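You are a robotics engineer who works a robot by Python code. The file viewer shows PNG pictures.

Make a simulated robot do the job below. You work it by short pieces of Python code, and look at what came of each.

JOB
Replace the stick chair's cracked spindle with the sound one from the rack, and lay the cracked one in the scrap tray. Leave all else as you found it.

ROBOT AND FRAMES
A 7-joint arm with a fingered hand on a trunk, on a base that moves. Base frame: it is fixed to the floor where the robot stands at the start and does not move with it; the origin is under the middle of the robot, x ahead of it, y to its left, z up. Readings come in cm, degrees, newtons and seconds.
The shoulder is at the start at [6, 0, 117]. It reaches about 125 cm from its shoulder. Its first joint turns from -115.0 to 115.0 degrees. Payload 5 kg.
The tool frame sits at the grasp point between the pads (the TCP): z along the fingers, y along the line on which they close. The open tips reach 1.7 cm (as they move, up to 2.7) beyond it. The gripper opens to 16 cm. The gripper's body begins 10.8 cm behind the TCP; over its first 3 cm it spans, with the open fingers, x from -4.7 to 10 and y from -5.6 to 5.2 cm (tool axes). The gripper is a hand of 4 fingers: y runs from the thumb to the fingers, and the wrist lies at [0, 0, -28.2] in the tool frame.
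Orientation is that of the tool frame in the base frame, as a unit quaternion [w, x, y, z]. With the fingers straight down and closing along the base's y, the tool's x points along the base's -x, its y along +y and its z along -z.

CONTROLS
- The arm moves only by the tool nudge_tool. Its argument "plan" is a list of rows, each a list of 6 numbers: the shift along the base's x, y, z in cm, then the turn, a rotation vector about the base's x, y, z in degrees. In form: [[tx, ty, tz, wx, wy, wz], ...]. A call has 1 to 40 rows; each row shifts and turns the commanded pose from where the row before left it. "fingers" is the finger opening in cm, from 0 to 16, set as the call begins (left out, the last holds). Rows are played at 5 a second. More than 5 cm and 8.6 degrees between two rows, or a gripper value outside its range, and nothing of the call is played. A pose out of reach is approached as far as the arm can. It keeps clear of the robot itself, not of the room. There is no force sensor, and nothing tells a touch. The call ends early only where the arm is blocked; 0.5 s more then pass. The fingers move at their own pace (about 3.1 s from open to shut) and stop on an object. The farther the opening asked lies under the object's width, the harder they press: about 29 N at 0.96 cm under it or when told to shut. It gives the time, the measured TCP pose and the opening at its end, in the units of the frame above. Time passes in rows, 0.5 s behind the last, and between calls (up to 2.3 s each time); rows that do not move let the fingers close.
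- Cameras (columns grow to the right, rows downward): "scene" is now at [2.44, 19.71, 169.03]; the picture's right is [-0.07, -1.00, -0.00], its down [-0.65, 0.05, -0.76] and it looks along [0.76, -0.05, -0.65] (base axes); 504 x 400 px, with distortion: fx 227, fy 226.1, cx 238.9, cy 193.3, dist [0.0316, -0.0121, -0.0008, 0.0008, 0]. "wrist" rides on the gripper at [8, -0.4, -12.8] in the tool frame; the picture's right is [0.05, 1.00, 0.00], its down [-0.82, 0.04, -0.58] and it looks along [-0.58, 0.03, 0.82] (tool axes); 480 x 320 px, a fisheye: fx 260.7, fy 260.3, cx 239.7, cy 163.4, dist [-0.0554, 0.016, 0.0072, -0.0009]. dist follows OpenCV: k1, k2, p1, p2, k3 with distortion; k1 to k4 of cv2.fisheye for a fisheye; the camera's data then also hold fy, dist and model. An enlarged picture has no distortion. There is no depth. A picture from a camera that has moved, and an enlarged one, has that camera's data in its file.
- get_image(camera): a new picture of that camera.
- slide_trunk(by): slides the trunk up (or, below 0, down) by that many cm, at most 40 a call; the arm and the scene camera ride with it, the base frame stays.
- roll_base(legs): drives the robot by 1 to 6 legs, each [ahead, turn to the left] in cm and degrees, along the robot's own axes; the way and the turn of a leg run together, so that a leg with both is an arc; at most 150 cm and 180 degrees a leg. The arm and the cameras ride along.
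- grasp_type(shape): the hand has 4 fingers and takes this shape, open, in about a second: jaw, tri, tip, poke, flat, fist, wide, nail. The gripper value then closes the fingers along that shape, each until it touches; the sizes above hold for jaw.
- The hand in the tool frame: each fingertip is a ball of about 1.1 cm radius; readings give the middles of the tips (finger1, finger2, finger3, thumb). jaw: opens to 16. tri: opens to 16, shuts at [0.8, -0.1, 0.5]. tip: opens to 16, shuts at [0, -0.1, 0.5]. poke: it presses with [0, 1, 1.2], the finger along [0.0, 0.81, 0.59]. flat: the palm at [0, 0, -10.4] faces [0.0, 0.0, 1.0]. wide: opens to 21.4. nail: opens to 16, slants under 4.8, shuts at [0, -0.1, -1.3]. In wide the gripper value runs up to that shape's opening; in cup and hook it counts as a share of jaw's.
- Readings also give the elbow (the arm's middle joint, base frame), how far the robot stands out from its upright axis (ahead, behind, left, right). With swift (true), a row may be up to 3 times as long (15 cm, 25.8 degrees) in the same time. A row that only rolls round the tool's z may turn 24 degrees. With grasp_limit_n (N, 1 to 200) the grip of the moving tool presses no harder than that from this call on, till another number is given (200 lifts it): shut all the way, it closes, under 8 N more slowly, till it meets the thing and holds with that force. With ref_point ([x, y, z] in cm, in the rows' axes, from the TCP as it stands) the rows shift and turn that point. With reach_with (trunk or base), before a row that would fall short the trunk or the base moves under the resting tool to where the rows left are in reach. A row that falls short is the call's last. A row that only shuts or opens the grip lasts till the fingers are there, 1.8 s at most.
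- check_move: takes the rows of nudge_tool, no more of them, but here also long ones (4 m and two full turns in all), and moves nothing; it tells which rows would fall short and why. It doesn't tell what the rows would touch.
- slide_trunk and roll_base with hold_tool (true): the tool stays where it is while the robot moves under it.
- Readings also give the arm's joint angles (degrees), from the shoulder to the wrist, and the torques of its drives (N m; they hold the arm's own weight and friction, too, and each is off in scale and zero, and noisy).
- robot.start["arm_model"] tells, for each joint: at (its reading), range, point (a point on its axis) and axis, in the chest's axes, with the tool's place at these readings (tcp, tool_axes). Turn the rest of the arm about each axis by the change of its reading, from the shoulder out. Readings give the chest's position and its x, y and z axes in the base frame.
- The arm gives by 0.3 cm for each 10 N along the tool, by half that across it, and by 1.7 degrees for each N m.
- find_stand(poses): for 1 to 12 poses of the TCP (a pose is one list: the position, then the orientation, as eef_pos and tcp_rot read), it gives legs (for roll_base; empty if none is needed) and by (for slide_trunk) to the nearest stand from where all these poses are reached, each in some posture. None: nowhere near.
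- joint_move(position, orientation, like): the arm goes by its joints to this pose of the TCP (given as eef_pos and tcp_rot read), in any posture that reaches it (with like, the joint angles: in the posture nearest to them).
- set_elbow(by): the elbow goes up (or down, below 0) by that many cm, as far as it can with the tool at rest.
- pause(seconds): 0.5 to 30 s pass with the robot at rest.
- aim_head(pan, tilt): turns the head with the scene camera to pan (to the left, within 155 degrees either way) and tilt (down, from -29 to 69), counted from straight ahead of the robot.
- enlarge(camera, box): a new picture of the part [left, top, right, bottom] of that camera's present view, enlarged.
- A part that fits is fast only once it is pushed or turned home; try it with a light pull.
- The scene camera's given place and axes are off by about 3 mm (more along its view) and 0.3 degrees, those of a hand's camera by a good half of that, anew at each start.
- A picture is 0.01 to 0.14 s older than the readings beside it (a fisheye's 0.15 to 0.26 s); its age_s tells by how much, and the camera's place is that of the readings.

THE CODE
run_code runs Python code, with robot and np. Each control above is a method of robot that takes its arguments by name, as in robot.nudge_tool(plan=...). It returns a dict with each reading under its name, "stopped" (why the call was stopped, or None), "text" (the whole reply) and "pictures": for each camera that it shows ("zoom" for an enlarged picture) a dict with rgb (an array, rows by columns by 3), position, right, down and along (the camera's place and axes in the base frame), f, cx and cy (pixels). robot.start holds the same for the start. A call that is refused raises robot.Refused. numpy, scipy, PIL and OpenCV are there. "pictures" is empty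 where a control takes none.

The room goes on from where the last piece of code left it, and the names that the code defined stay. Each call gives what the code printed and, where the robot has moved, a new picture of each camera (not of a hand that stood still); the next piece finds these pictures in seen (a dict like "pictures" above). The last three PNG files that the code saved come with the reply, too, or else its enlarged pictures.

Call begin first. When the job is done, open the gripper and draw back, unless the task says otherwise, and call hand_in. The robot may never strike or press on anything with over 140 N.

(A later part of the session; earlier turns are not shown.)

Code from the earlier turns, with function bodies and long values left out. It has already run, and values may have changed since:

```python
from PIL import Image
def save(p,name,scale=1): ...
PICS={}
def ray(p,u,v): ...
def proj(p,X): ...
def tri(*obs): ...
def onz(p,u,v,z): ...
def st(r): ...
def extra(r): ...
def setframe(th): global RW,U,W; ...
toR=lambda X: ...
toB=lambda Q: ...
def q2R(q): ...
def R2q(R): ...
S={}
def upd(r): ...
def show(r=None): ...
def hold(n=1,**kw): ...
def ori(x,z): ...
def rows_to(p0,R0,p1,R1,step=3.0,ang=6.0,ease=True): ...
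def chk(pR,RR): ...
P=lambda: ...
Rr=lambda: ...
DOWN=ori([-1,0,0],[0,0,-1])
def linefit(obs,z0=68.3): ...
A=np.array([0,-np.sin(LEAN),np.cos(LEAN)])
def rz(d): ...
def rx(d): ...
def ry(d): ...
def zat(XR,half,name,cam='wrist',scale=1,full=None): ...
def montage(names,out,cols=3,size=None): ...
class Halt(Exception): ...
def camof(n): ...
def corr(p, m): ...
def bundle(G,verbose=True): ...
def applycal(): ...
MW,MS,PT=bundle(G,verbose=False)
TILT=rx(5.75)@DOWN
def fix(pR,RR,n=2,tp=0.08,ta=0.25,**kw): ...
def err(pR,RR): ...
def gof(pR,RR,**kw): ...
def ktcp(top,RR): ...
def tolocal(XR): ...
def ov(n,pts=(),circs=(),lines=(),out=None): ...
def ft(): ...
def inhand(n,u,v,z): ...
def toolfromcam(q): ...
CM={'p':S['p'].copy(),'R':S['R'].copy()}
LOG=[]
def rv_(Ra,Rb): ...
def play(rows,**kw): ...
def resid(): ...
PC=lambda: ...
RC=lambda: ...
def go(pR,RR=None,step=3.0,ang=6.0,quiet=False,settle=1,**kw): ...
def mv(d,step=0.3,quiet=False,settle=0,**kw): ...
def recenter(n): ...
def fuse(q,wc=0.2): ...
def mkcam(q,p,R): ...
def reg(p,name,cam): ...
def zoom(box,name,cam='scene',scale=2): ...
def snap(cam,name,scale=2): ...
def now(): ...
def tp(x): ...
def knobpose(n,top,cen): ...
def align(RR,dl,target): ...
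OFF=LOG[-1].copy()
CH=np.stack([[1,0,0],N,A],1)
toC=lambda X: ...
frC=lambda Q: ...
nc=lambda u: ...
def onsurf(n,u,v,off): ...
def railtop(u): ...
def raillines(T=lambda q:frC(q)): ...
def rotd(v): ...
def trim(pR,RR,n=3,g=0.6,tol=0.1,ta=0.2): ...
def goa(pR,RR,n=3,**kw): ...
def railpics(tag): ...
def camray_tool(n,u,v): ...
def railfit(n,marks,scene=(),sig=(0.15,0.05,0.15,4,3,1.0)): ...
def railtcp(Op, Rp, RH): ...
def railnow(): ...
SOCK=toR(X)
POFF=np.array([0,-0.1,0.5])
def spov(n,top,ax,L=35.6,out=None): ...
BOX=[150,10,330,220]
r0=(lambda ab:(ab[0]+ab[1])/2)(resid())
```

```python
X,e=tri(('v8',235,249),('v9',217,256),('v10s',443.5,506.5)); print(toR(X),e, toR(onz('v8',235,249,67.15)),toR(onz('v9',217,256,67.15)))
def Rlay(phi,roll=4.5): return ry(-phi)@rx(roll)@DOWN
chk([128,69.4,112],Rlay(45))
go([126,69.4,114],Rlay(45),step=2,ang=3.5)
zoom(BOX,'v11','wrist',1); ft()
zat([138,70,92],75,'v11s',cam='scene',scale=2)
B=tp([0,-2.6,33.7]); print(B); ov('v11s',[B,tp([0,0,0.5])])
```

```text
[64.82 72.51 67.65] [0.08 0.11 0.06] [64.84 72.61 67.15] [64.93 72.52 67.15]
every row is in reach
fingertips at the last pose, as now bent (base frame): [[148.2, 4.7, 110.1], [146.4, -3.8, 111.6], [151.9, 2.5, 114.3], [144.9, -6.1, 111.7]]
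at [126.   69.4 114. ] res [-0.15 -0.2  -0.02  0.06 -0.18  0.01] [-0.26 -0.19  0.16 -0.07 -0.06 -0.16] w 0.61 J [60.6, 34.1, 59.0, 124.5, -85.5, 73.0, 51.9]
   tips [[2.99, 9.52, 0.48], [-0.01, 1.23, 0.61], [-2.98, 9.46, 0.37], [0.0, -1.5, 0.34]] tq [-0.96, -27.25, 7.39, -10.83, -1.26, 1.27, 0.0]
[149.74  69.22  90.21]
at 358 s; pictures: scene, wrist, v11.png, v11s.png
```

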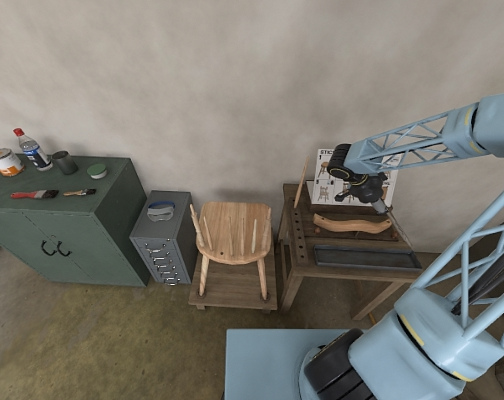

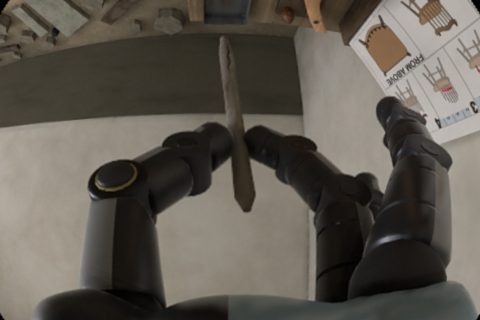

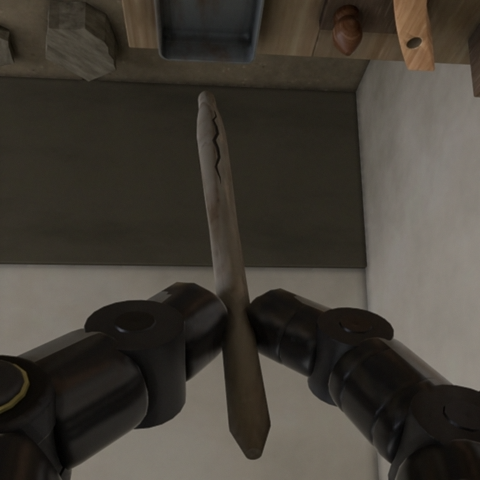

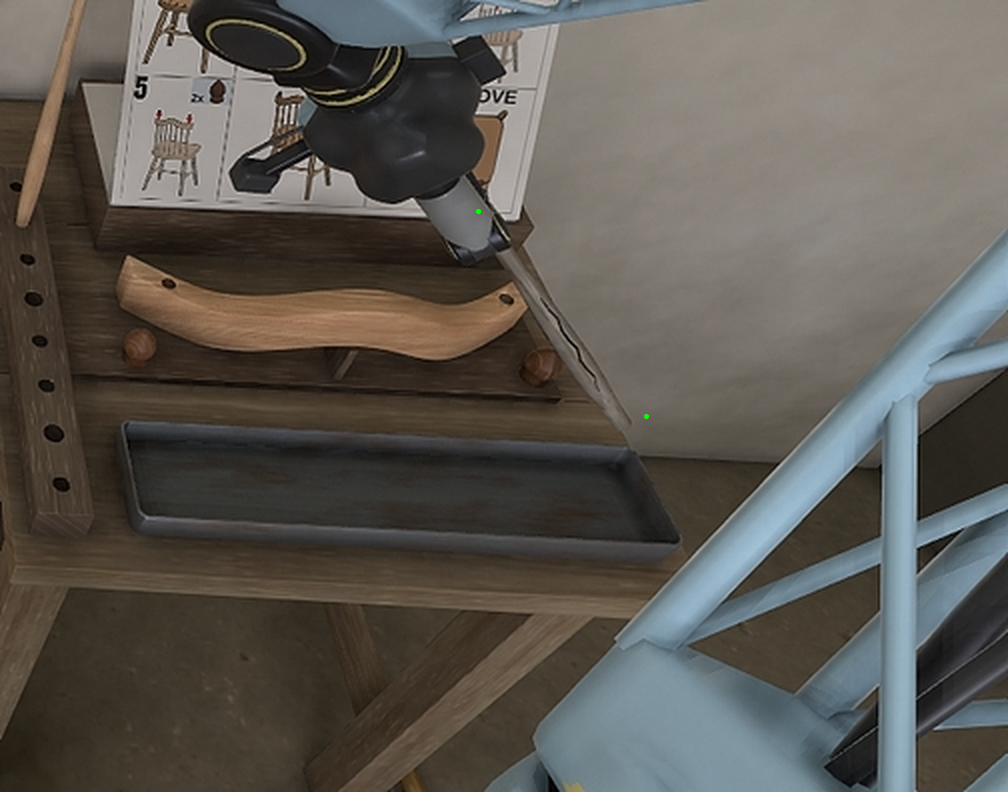

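```python
Bp=np.array([154.3,69.4,75.0]); Ls=33.3
def pinch_pose(psi,phi,roll,dw=0):
    R=Rlay(phi,roll); c=Bp+Ls*np.array([-np.sin(np.radians(psi)),0,np.cos(np.radians(psi))])+[0,dw,0]
    return c-R@POFF,R
p,R=pinch_pose(50,55,4.7); print(p)
go(p+[0,0,5],R,step=2.5,ang=4,settle=0,quiet=True)
go(p,R,step=1.2,settle=0)
zat([138,70,85],65,'v12s',cam='scene',scale=1)
rows=[]; pc,Rc=CM['p'].copy(),CM['R'].copy()
for k in range(1,17):
    f=k/20; p,R=pinch_pose(50+36*f,55-50*f,4.7+4*f,0.3*f)
    rows+=rows_to(pc,Rc,toB(p),RW@R,3,6,False); pc,Rc=toB(p),RW@R
play(rows); print(PC(),resid()); ft()
zat([138,70,80],65,'v13s',cam='scene',scale=2)
```

```text
[128.38  69.46  96.7 ]
at [128.38  69.46  96.7 ] res [-0.35 -0.17  0.03  0.04 -0.02 -0.15] [-0.4  -0.03  0.18 -0.05 -0.13 -0.03] w 0.6 J [46.9, 54.5, 41.5, 124.3, -107.1, 83.3, 72.8]
[121.5   69.67  81.96] (array([-0.15, -0.15,  0.14,  0.09, -0.26,  0.02]), array([-0.1 , -0.05,  0.11,  0.06, -0.27,  0.11]))
   tips [[3.03, 9.5, 0.43], [0.02, 1.04, 0.72], [-2.95, 9.44, 0.43], [-0.02, -1.61, 0.37]] tq [-0.05, -35.68, 10.89, -2.8, -0.42, 0.18, -0.1]
at 365 s; pictures: scene, wrist, v12s.png, v13s.png
```

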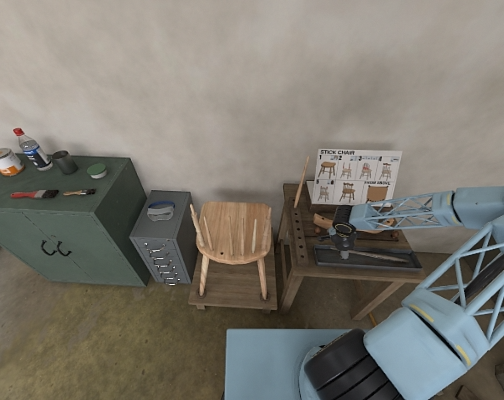

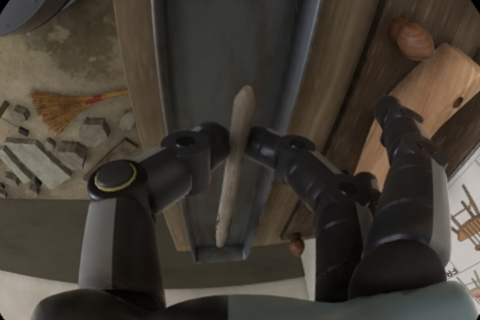

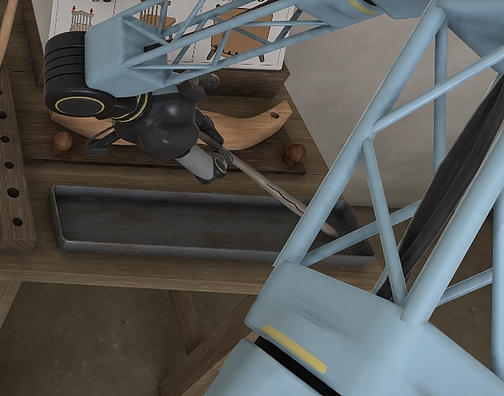

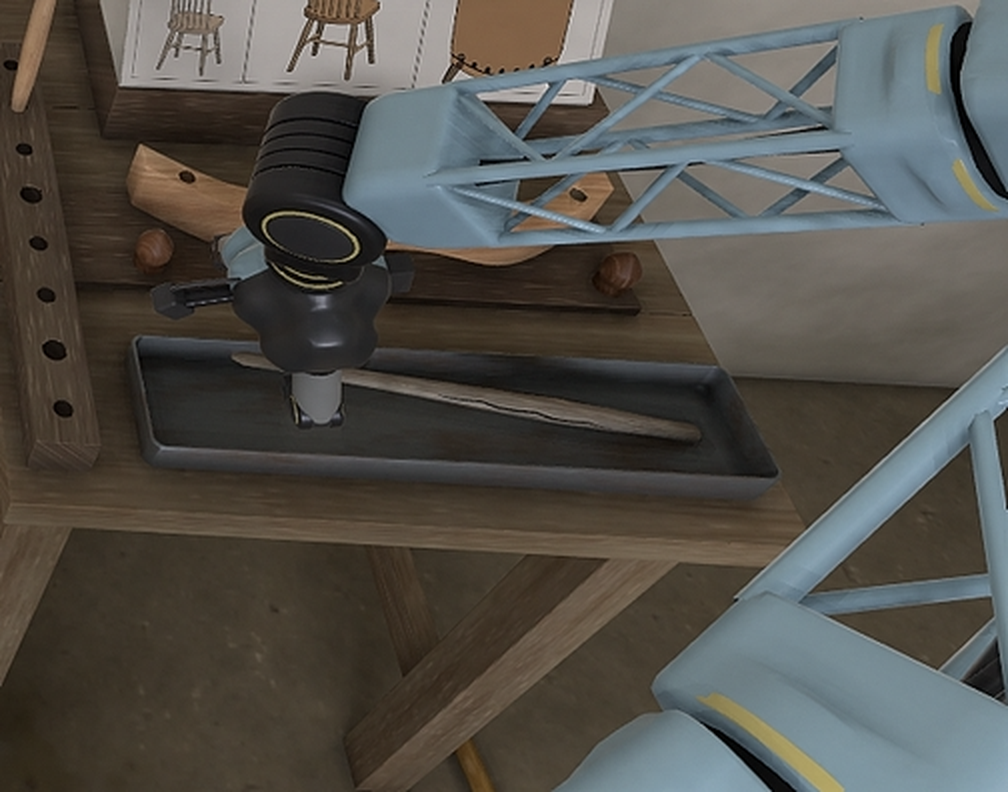

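```python
p,R=pinch_pose(86.6,3,8.5,0.2)
go(p,R,step=1.2,ang=3); ft()
print('f1 open',tp([3,12.4,-1.45]),'f3 open',tp([-3,12.4,-1.45]),'pinch',tp(POFF))
snap('wrist','v14',2)
```

```text
at [121.03  69.62  77.48] res [-0.15 -0.28  0.15  0.15 -0.34 -0.36] [-0.31 -0.17  0.16  0.19 -0.35 -0.35] w 0.0 J [68.6, 71.1, 49.0, 118.4, -103.6, 42.7, 55.8]
   tips [[3.08, 11.79, -0.9], [-0.02, 0.29, 0.49], [-3.01, 11.72, -0.96], [0.02, -0.93, 0.33]] tq [-0.98, -36.87, 12.88, -1.55, -0.28, -0.27, -0.07]
f1 open [117.69  81.46  80.76] f3 open [123.68  81.42  81.11] pinch [120.83  69.37  77.13]
at 368 s; pictures: scene, wrist, v14.png
```

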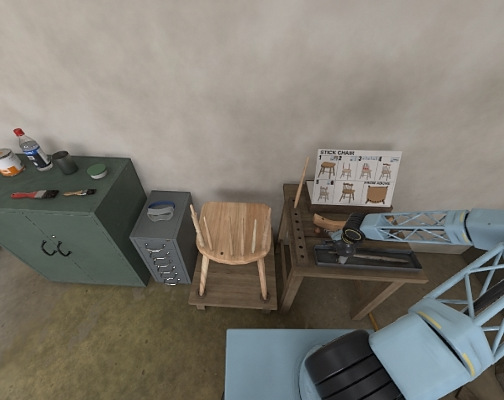

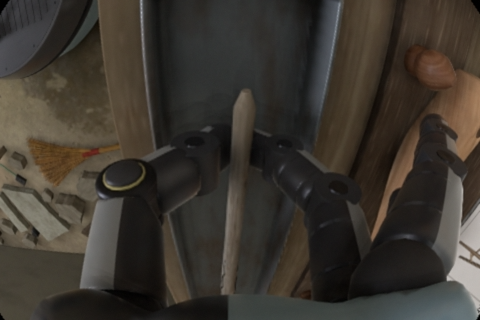

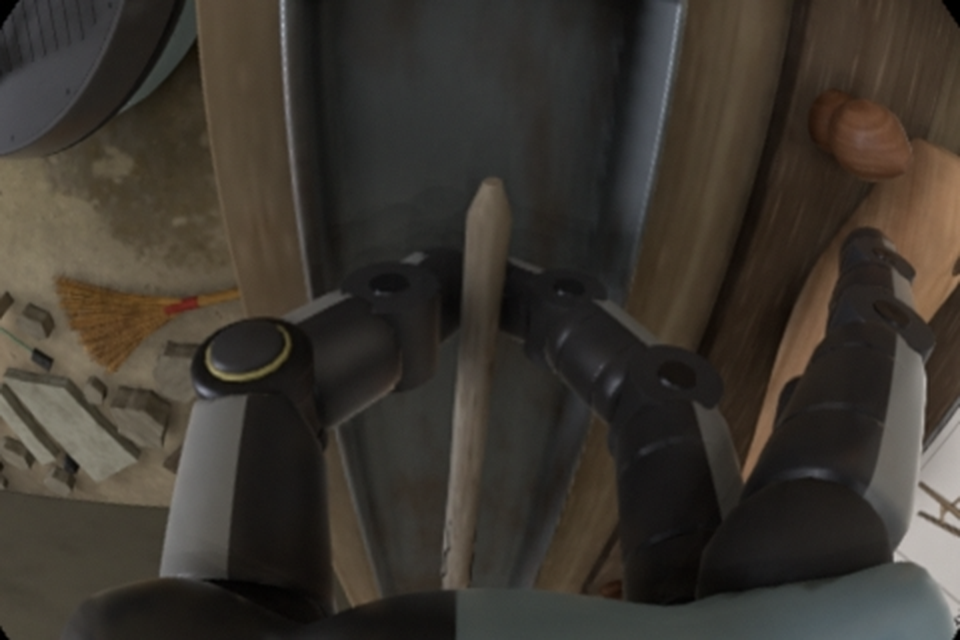

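```python
mv([0,0.15,-0.7],step=0.35)
play([[0]*6]*7,fingers=2.0); ft()
zoom([140,40,340,300],'v15','wrist',1)
mv([0,-0.3,5],step=1)
go([121,66,95],DOWN,step=3)
zat([134,70,76],60,'v15s',cam='scene',scale=2)
```

```text
at [121.03  69.77  76.78] res [-0.16  0.06  0.11  0.16 -0.34 -0.29] tq [-0.84, -36.68, 12.36, -1.12, -0.32, -0.33, -0.12] w 0.0
   tips [[3.03, 12.55, -1.52], [0.08, 2.09, 0.73], [-2.96, 12.33, -1.2], [0.05, -2.16, 0.42]] tq [-0.31, -37.08, 11.63, -0.97, -0.05, -0.12, -0.24]
at [121.03  69.47  81.78] res [-0.39 -0.25  0.06  0.14 -0.31 -0.26] tq [-0.58, -35.58, 11.94, -3.06, -0.18, -0.37, -0.12] w 1.95
at [121.  66.  95.] res [-0.19  0.04  0.03  0.03 -0.11 -0.03] [-0.21  0.09  0.07  0.03 -0.13  0.09] w 1.95 J [77.1, 57.3, 63.8, 121.1, -70.4, 53.3, 33.2]
at 374 s; pictures: scene, wrist, v15.png, v15s.png
```

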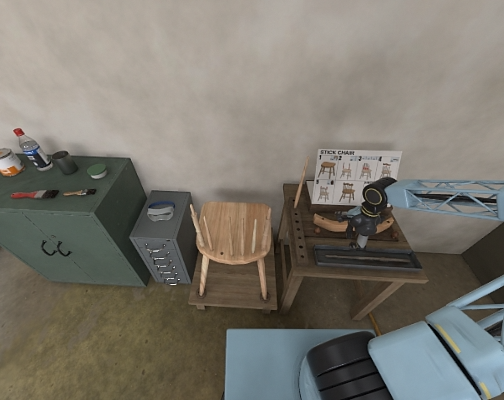

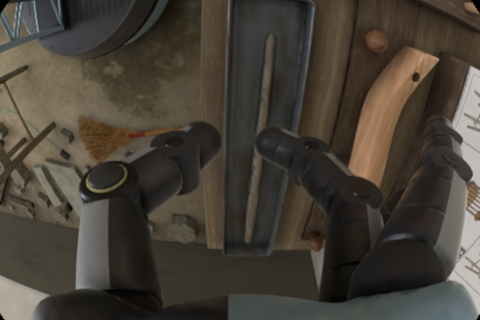

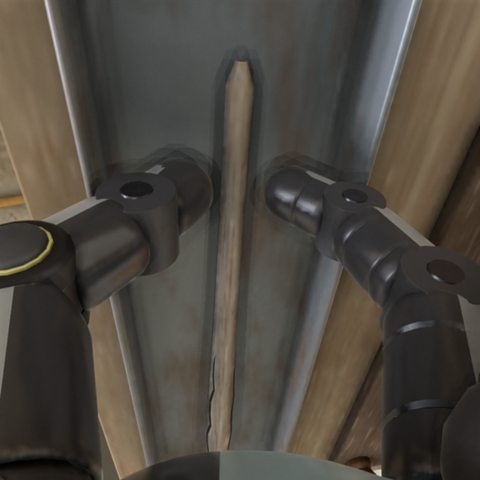

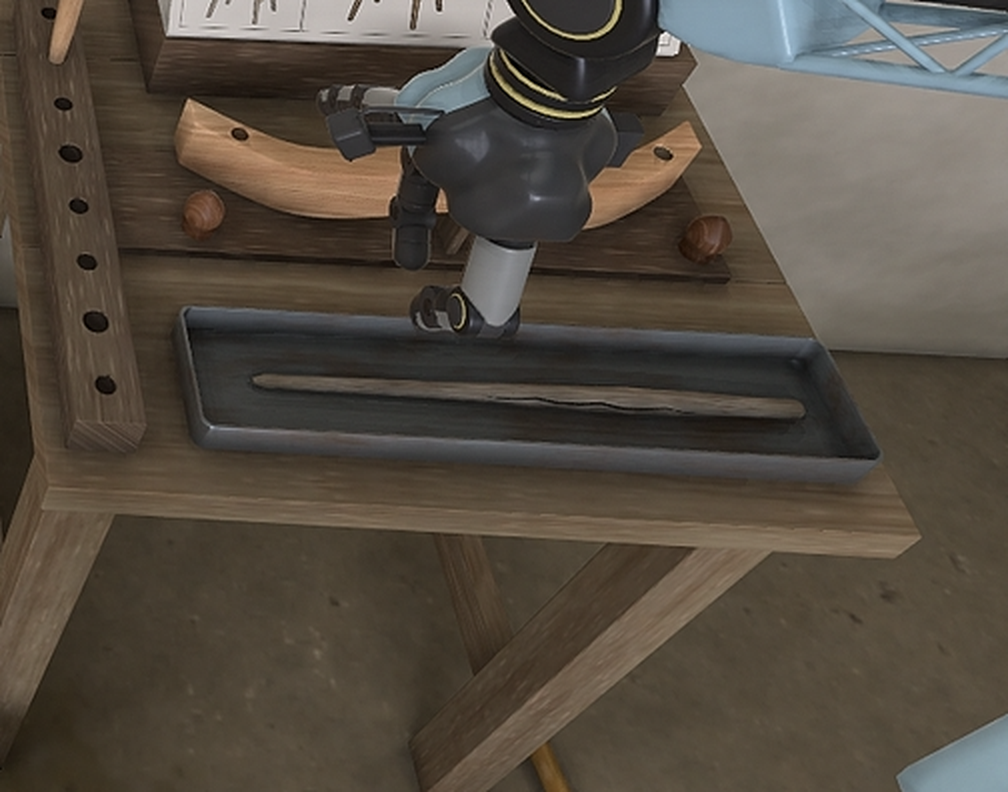

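```python
print('wall',toR(onz('v15s',900,352,0)),toR(onz('v15s',1000,359,0)))
NT=PT['newtop'].copy(); RS=rx(5)@DOWN
chk(NT+[0,0,8],RS)
go([112,72,122],DOWN,step=4,quiet=True,fingers=5)
go(NT+[6,-3,9],RS,step=3); OFF[:]=LOG[-1]
zoom([150,10,330,200],'n0','wrist',1); ov('n0',[NT,PT['rack1']])
go(NT+[0,0,4],RS,step=2); OFF[:]=LOG[-1]
zoom([150,10,330,200],'n1','wrist',1); ov('n1',[NT,PT['rack1']])
zat(NT,14,'n1s',cam='scene',scale=1); ov('n1s',[NT])
montage(['n0','n1','n1s'],'m',3)
```

```text
wall [230.11 123.29   0.  ] [242.6  123.02   0.  ]
every row is in reach
fingertips at the last pose, as now bent (base frame): [[143.2, 44.1, 124.1], [140.6, 33.8, 121.0], [148.3, 40.9, 123.9], [138.4, 30.0, 120.9]]
at [110.29  95.23 122.53] res [-0.3  -0.    0.12 -0.05  0.16 -0.05] [-0.35  0.01  0.2  -0.09  0.09 -0.05] w 4.86 J [48.3, 55.1, 72.6, 73.9, -53.5, 81.0, 22.3]
at [104.29  98.23 117.53] res [-0.16 -0.05  0.07 -0.05  0.16 -0.05] [-0.11  0.04  0.13 -0.18  0.02  0.07] w 4.86 J [41.2, 58.3, 68.9, 72.1, -55.3, 78.1, 26.2]
at 382 s; pictures: scene, wrist, n1.png, n1s.png, m.png
```

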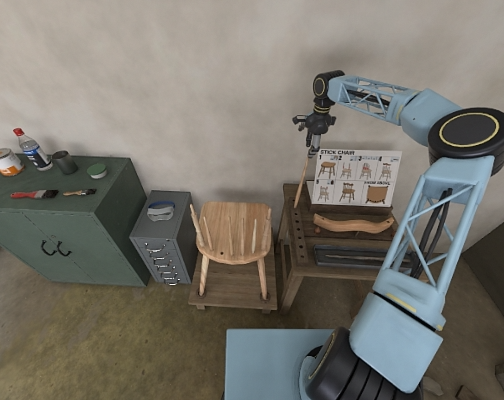

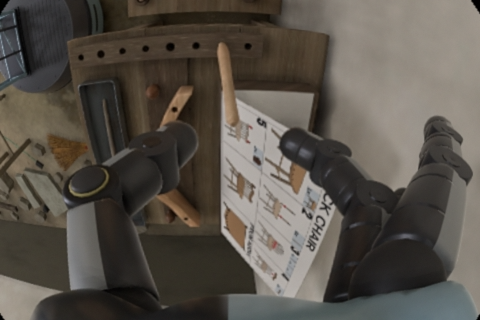

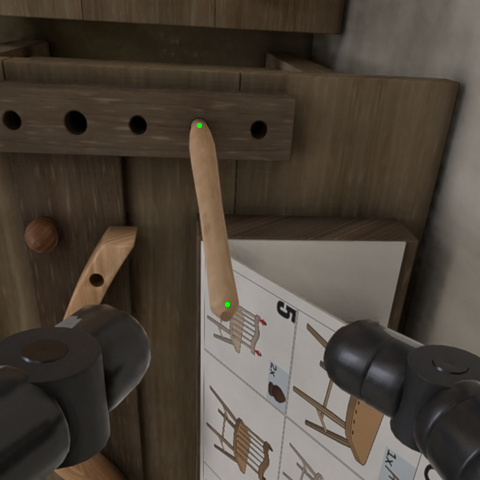

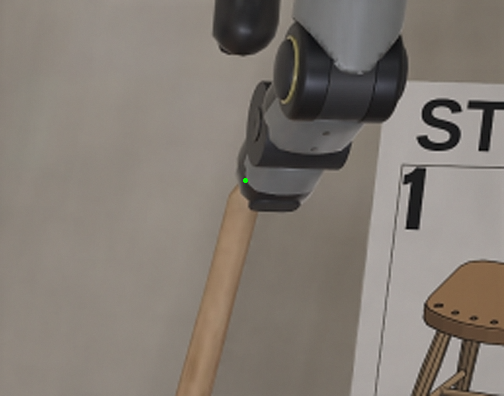

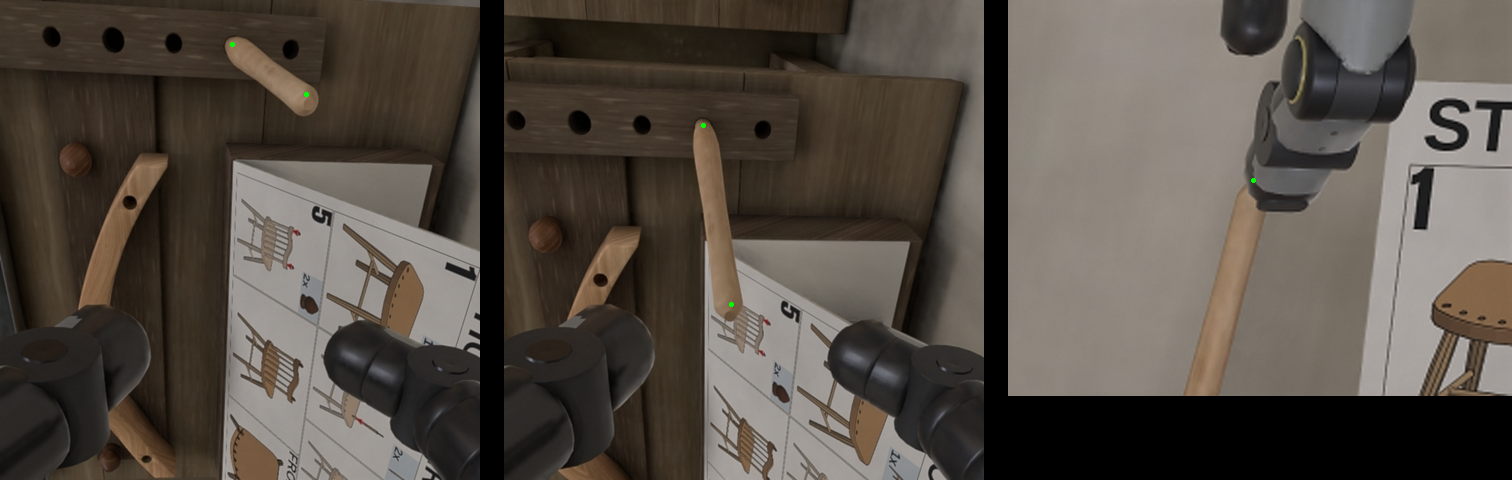

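```python
zat(NT,22,'n2','wrist',1); ov('n2',[NT])
X,e=tri(('n0',307,104),('n1',227,314)); print(toR(X),e)
NT=toR(X); print(toR(onz('n1',227,314,113.6)),toR(onz('n0',307,104,113.6)))
NB=PT['rack1'].copy(); ax=(NT-NB)/np.linalg.norm(NT-NB); print(ax)
POFF=np.array([0,-0.2,0.5])
gN=NT-5*ax-RS@POFF
goa(gN,RS,step=1.5,fingers=4)
zoom(BOX,'n3','wrist',2); spov('n3',NT,ax,35.3,out='n3o'); ft()
```

```text
[104.58  98.24 113.66] [0.02 0.02]
[104.6   98.23 113.6 ] [104.59  98.27 113.6 ]
[ 0. -0.  1.]
trim 3 err [-0.05  0.    0.04] [-0.14  0.1   0.03] w 3.87 J [41.7, 62.7, 66.4, 75.7, -59.1, 72.3, 28.5]
   tips [[2.98, 12.18, -1.36], [-0.03, 3.02, 0.73], [-3.03, 12.21, -1.22], [0.01, -3.23, 0.41]] tq [-0.77, -44.14, 14.47, -10.42, -0.12, -0.32, -0.11]
at 385 s; pictures: scene, wrist, n2.png, n3.png, n3o.png
```

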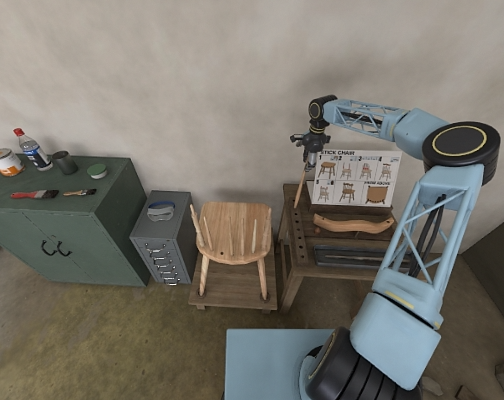

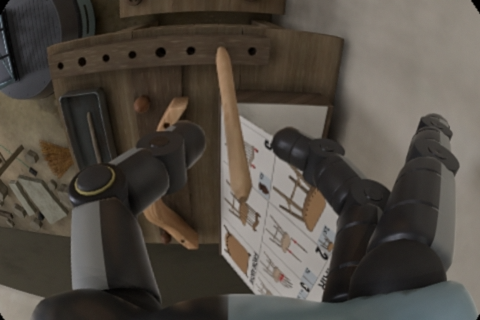

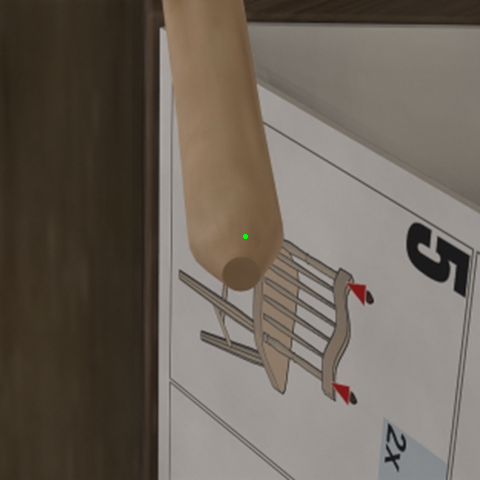

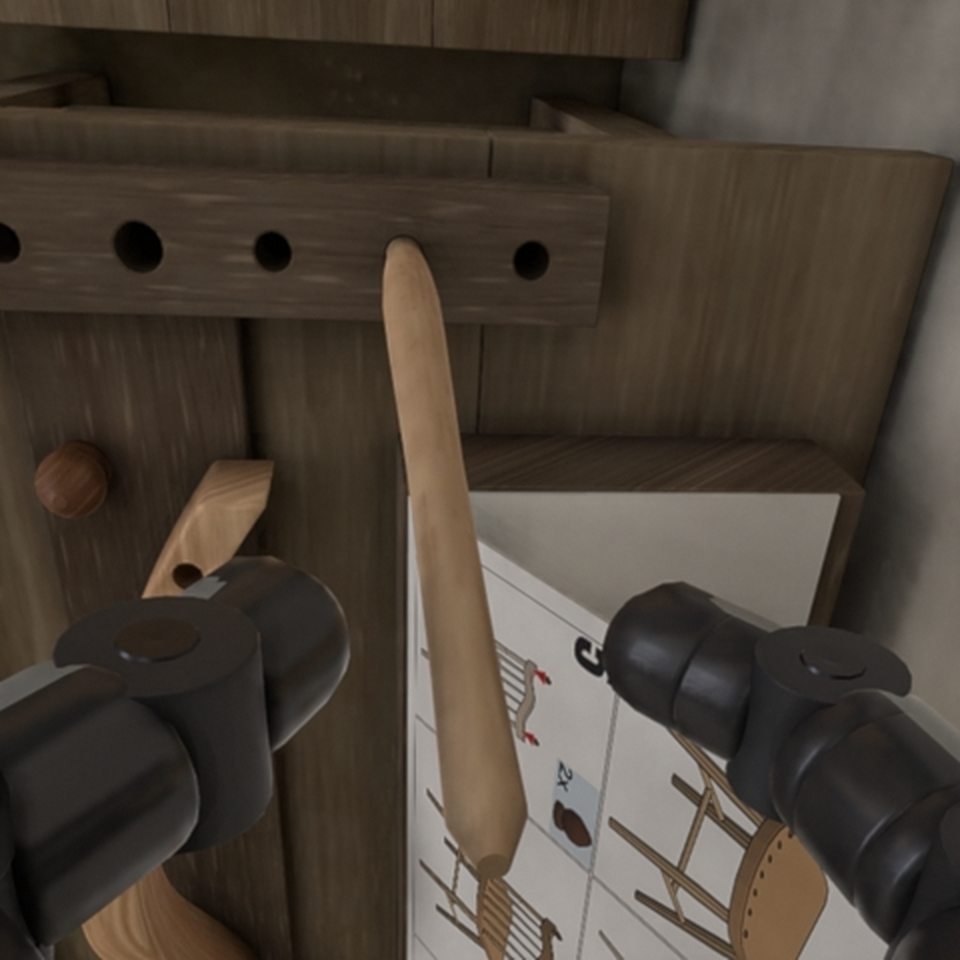

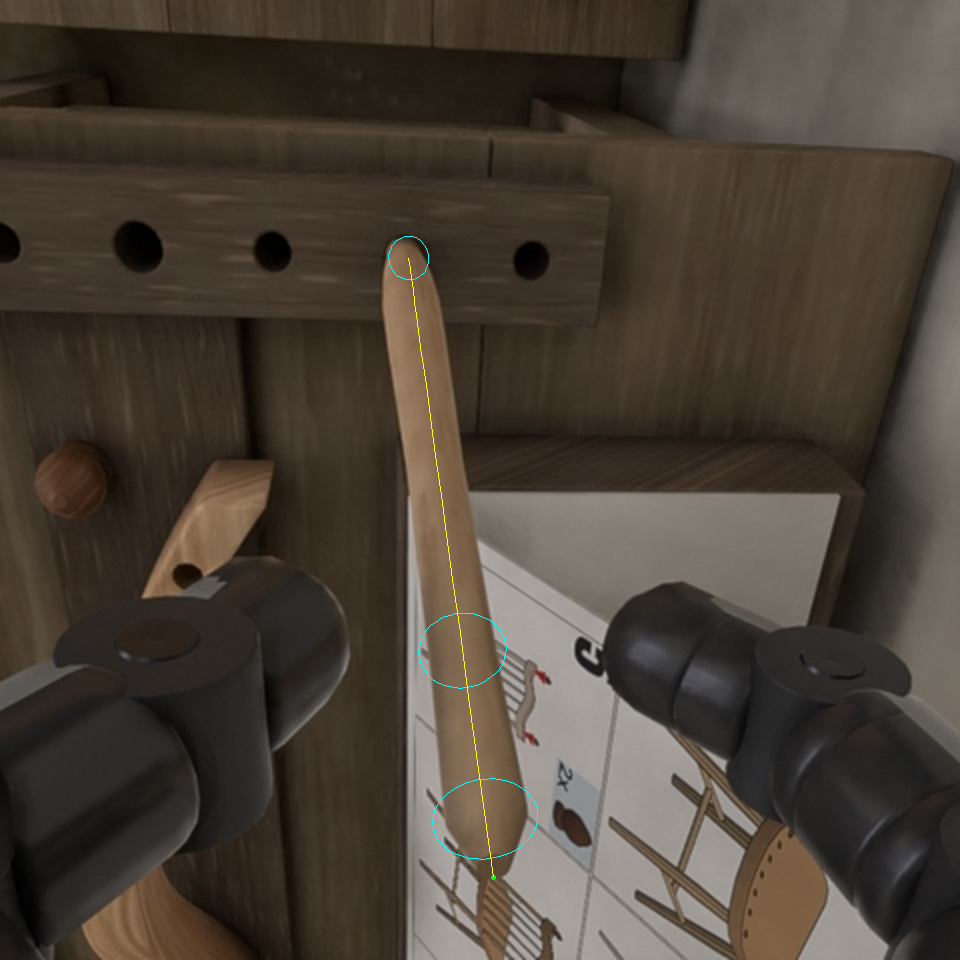

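```python
X,e=tri(('n0',307,104),('n1',227,314),('n2',240,274),('n3',492,866)); print(toR(X),e)
p,R=now(); print('local top',R.T@(toR(X)-p))
print(inhand('n3',492,866,-4.48),inhand('v1',463,878,-4.5),inhand('v2',463,886,-4.5),inhand('v3',463,886,-4.5),inhand('v7',491,886,-4.5))
print(toR(onz('n3',492,866,113.66)),toR(onz('n2',240,274,113.66)))
```

```text
[104.64  98.24 113.5 ] [0.06 0.01 0.1  0.07]
local top [-0.12  0.19 -4.29]
[ 0.15  0.17 -4.48] [-0.04 -0.15 -4.5 ] [-0.16 -0.14 -4.5 ] [-0.16 -0.14 -4.5 ] [-0.15  0.18 -4.5 ]
[104.4   98.22 113.66] [104.66  98.18 113.66]
at 385 s; pictures: none, as the robot has not moved
```

```python
play([[0]*6]*8,fingers=0); ft(); print(S['r']['width'])
zoom(BOX,'n4','wrist',2)
mv([0,0,1.5],step=0.3); mv([0,0,3],step=0.5); mv([0,0,2.5],step=1); ft()
zoom(BOX,'n5','wrist',2)
zat(NB+[0,0,5],14,'n5s',cam='scene',scale=1)
for n in ('n4','n5'): Image.open(n+'.png').crop((240,0,720,960)).save(n+'c.png')
montage(['n4c','n5c','n5s'],'m',3)
```

```text
tips [[2.96, 9.65, 0.39], [-0.05, 1.12, 0.54], [-2.86, 9.87, 0.27], [0.09, -1.58, 0.25]] tq [-0.34, -44.79, 15.37, -9.36, -0.08, -0.22, -0.08]
0.62
at [104.72  98.48 110.63] res [-0.16 -0.    0.23 -0.06  0.05 -0.09] tq [-1.77, -43.05, 14.44, -9.75, 0.08, -0.2, -0.13] w 0.62
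at [104.72  98.48 113.63] res [-0.27 -0.03  0.05 -0.1   0.13 -0.1 ] tq [-0.24, -43.36, 13.77, -10.5, -0.16, -0.42, -0.22] w 0.62
at [104.72  98.48 116.13] res [-0.18  0.01  0.17 -0.08  0.04 -0.08] tq [-0.97, -44.46, 13.91, -10.24, -0.07, -0.38, -0.21] w 0.62
   tips [[3.03, 9.49, 0.39], [-0.05, 1.12, 0.54], [-2.86, 9.87, 0.27], [0.09, -1.58, 0.25]] tq [-0.97, -44.46, 13.91, -10.24, -0.07, -0.38, -0.21]
at 393 s; pictures: scene, wrist, n4c.png, n5c.png, m.png
```

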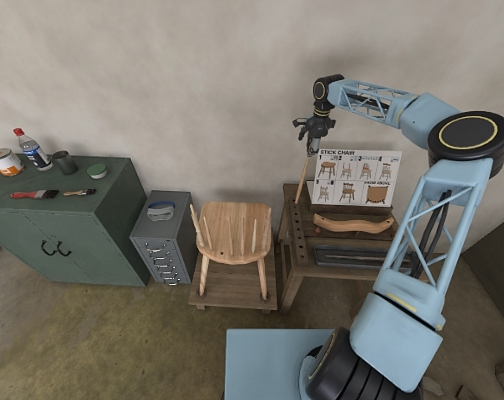

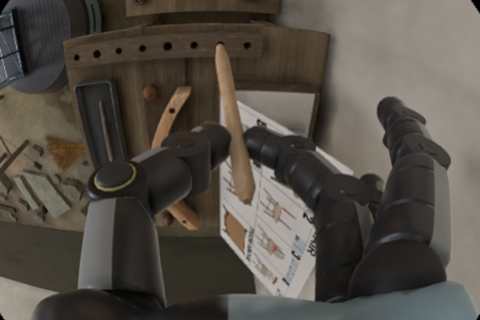

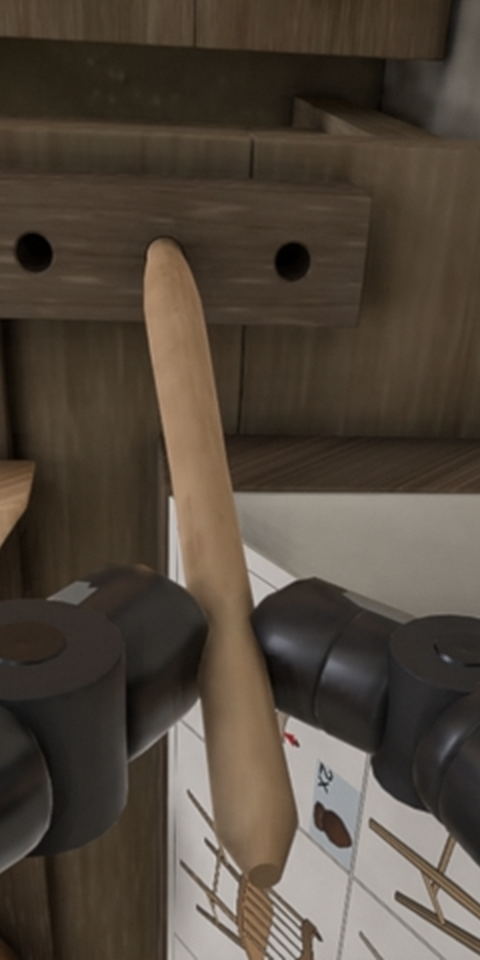

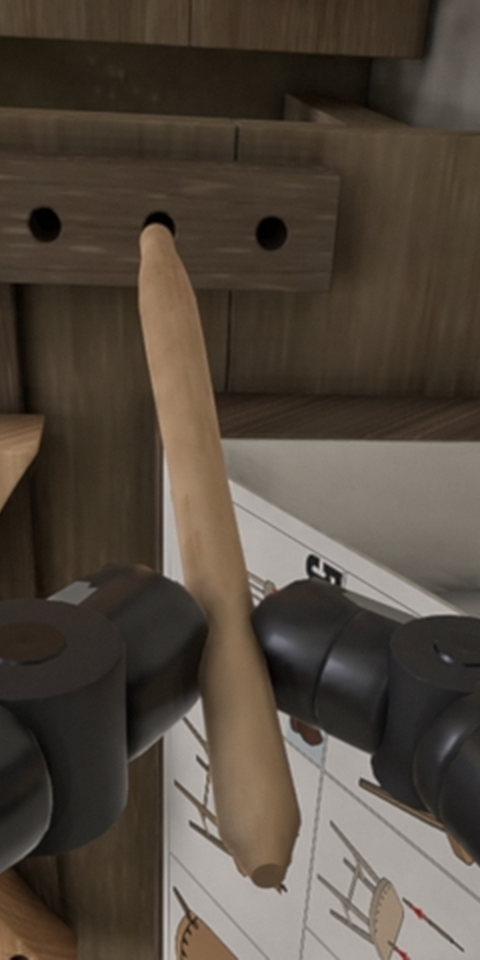

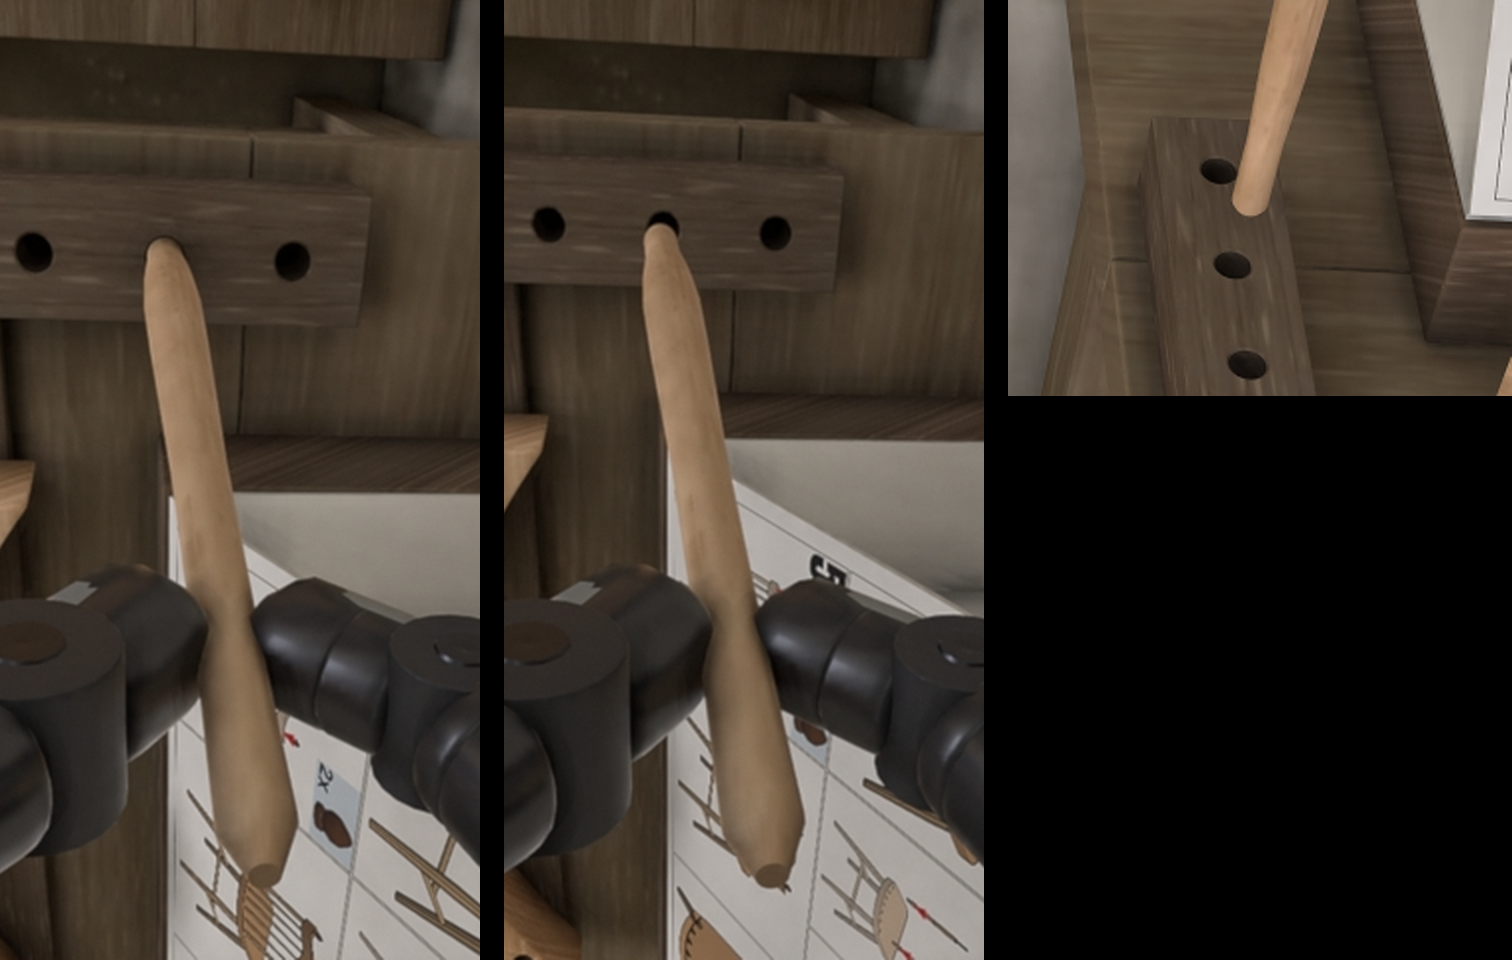

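```python
X,e=tri(('n5',396,239),('n5s',243,205)); p,R=now(); bl=R.T@(toR(X)-p); print(bl,e)
SOCK=np.array([64.92,72.58,67.15])
d=bl-POFF; d/=np.linalg.norm(d)
RI=align(rx(10.75)@DOWN,d,-A); print(rv_(RI,DOWN))
go([98,92,117],RS,step=2.5,quiet=True)
go([68,86,117],RS,step=3,quiet=True)
pI=SOCK+8*A-RI@bl
go(pI+[0,3,3],RI,step=2.5,ang=2,quiet=True); OFF[:]=LOG[-1]
goa(SOCK+3*A-RI@bl,RI,step=1.5,n=1)
def sockpics(tag):
    zat(SOCK+[0,0,1],22,tag+'w','wrist',1); zat(SOCK+[0,0,1.5],8,tag+'s','scene',1)
    for n in (tag+'w',tag+'s'): Image.open(n+'.png').resize((960,960) if n[-1]=='w' else (1008,792),Image.BICUBIC).save(n+'.png'); PICS[n]['scale']=2
sockpics('i0'); ft()
```

```text
[ 0.09 -3.42 34.16] [0.04 0.04]
[11.22 -0.16 -0.  ]
trim 1 err [ 0.09 -0.07  0.01] [ 0.16 -0.13  0.21] w 0.48 J [16.6, 46.6, 63.9, 116.4, -68.3, 52.8, 89.0]
   tips [[3.09, 9.38, 0.51], [-0.05, 1.12, 0.54], [-2.93, 9.51, 0.42], [0.0, -1.64, 0.39]] tq [-0.75, -31.43, 11.97, -9.92, -0.49, -0.27, -0.18]
at 403 s; pictures: scene, wrist, i0w.png, i0s.png
```

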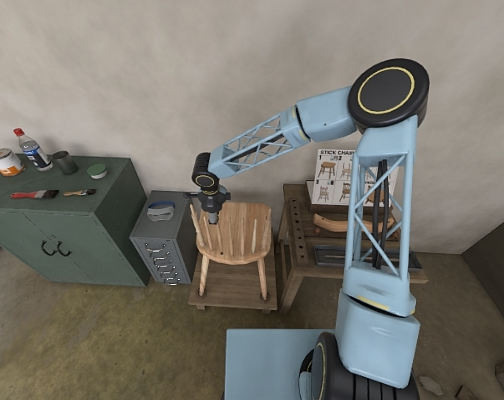

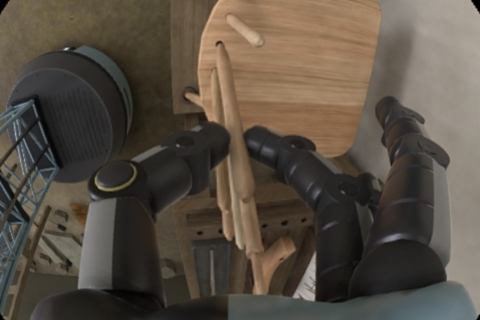

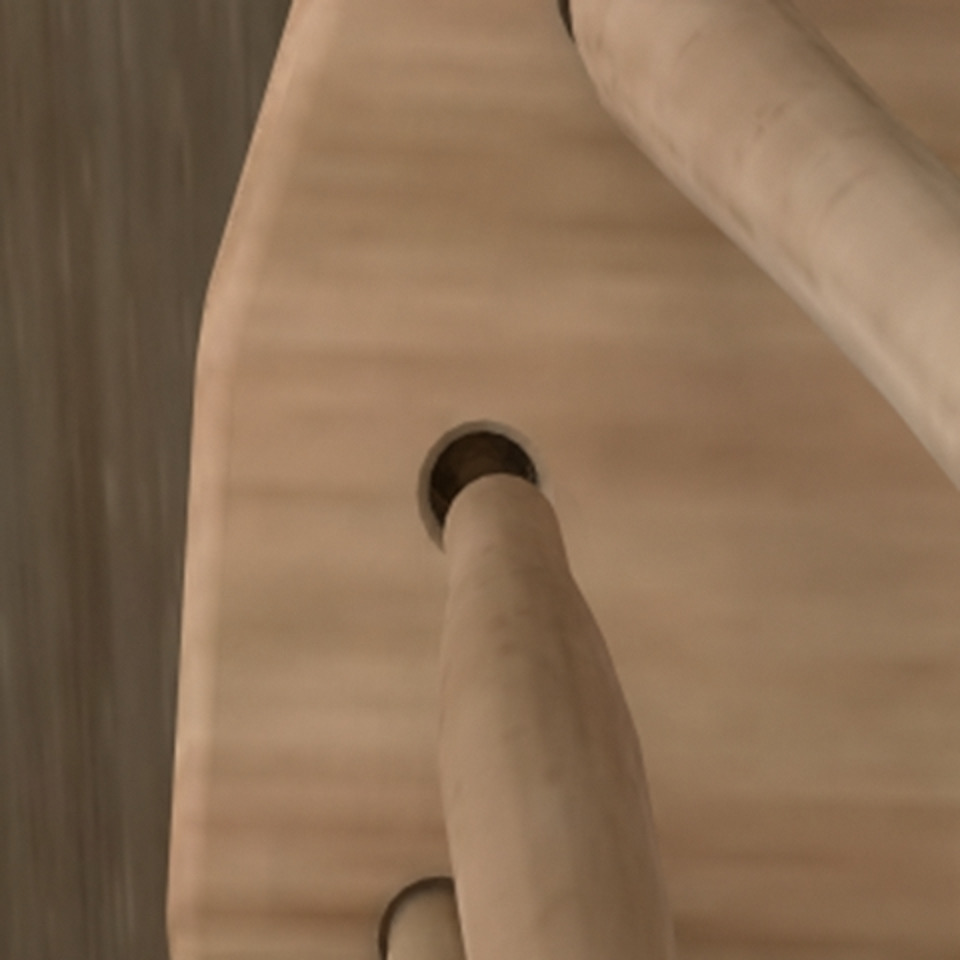

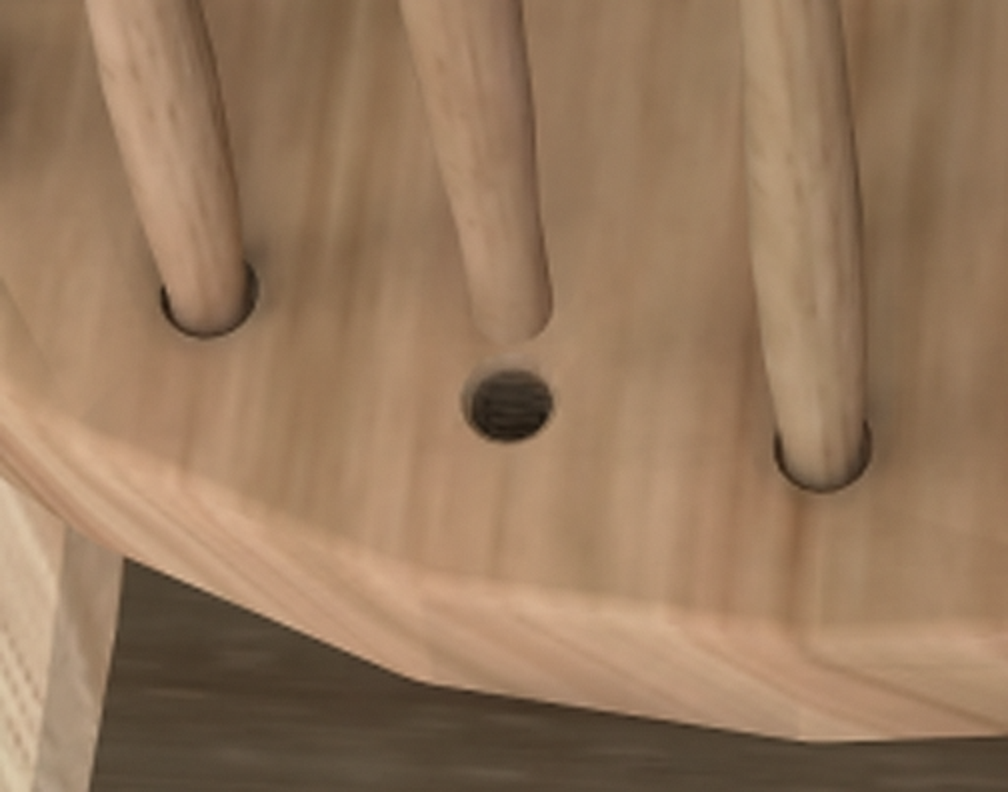

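```python
def footerr(tag,fw,fs,sw,ss):
    Xf,e1=tri((tag+'w',*fw),(tag+'s',*fs)); Xs,e2=tri((tag+'w',*sw),(tag+'s',*ss)); dd=toR(Xf-Xs)@CH
    print('foot',toR(Xf),e1,'sock',toR(Xs),e2,'rel',dd); return dd
dd=footerr('i0',(499,531),(512,315),(480,489),(508,404))
mv(CH@(np.array([0,0,0.8])-dd),step=0.5,settle=2)
sockpics('i1')
```

```text
foot [65.09 72.56 70.03] [0.13 0.13] sock [64.98 72.64 67.1 ] [0.02 0.02] rel [0.11 0.22 2.92]
at [ 65.07  68.92 102.25] res [-0.18 -0.1  -0.06  0.05 -0.21 -0.01] tq [-0.08, -32.61, 11.69, -9.11, -0.55, -0.22, -0.17] w 0.48
at 405 s; pictures: scene, wrist, i1w.png, i1s.png
```

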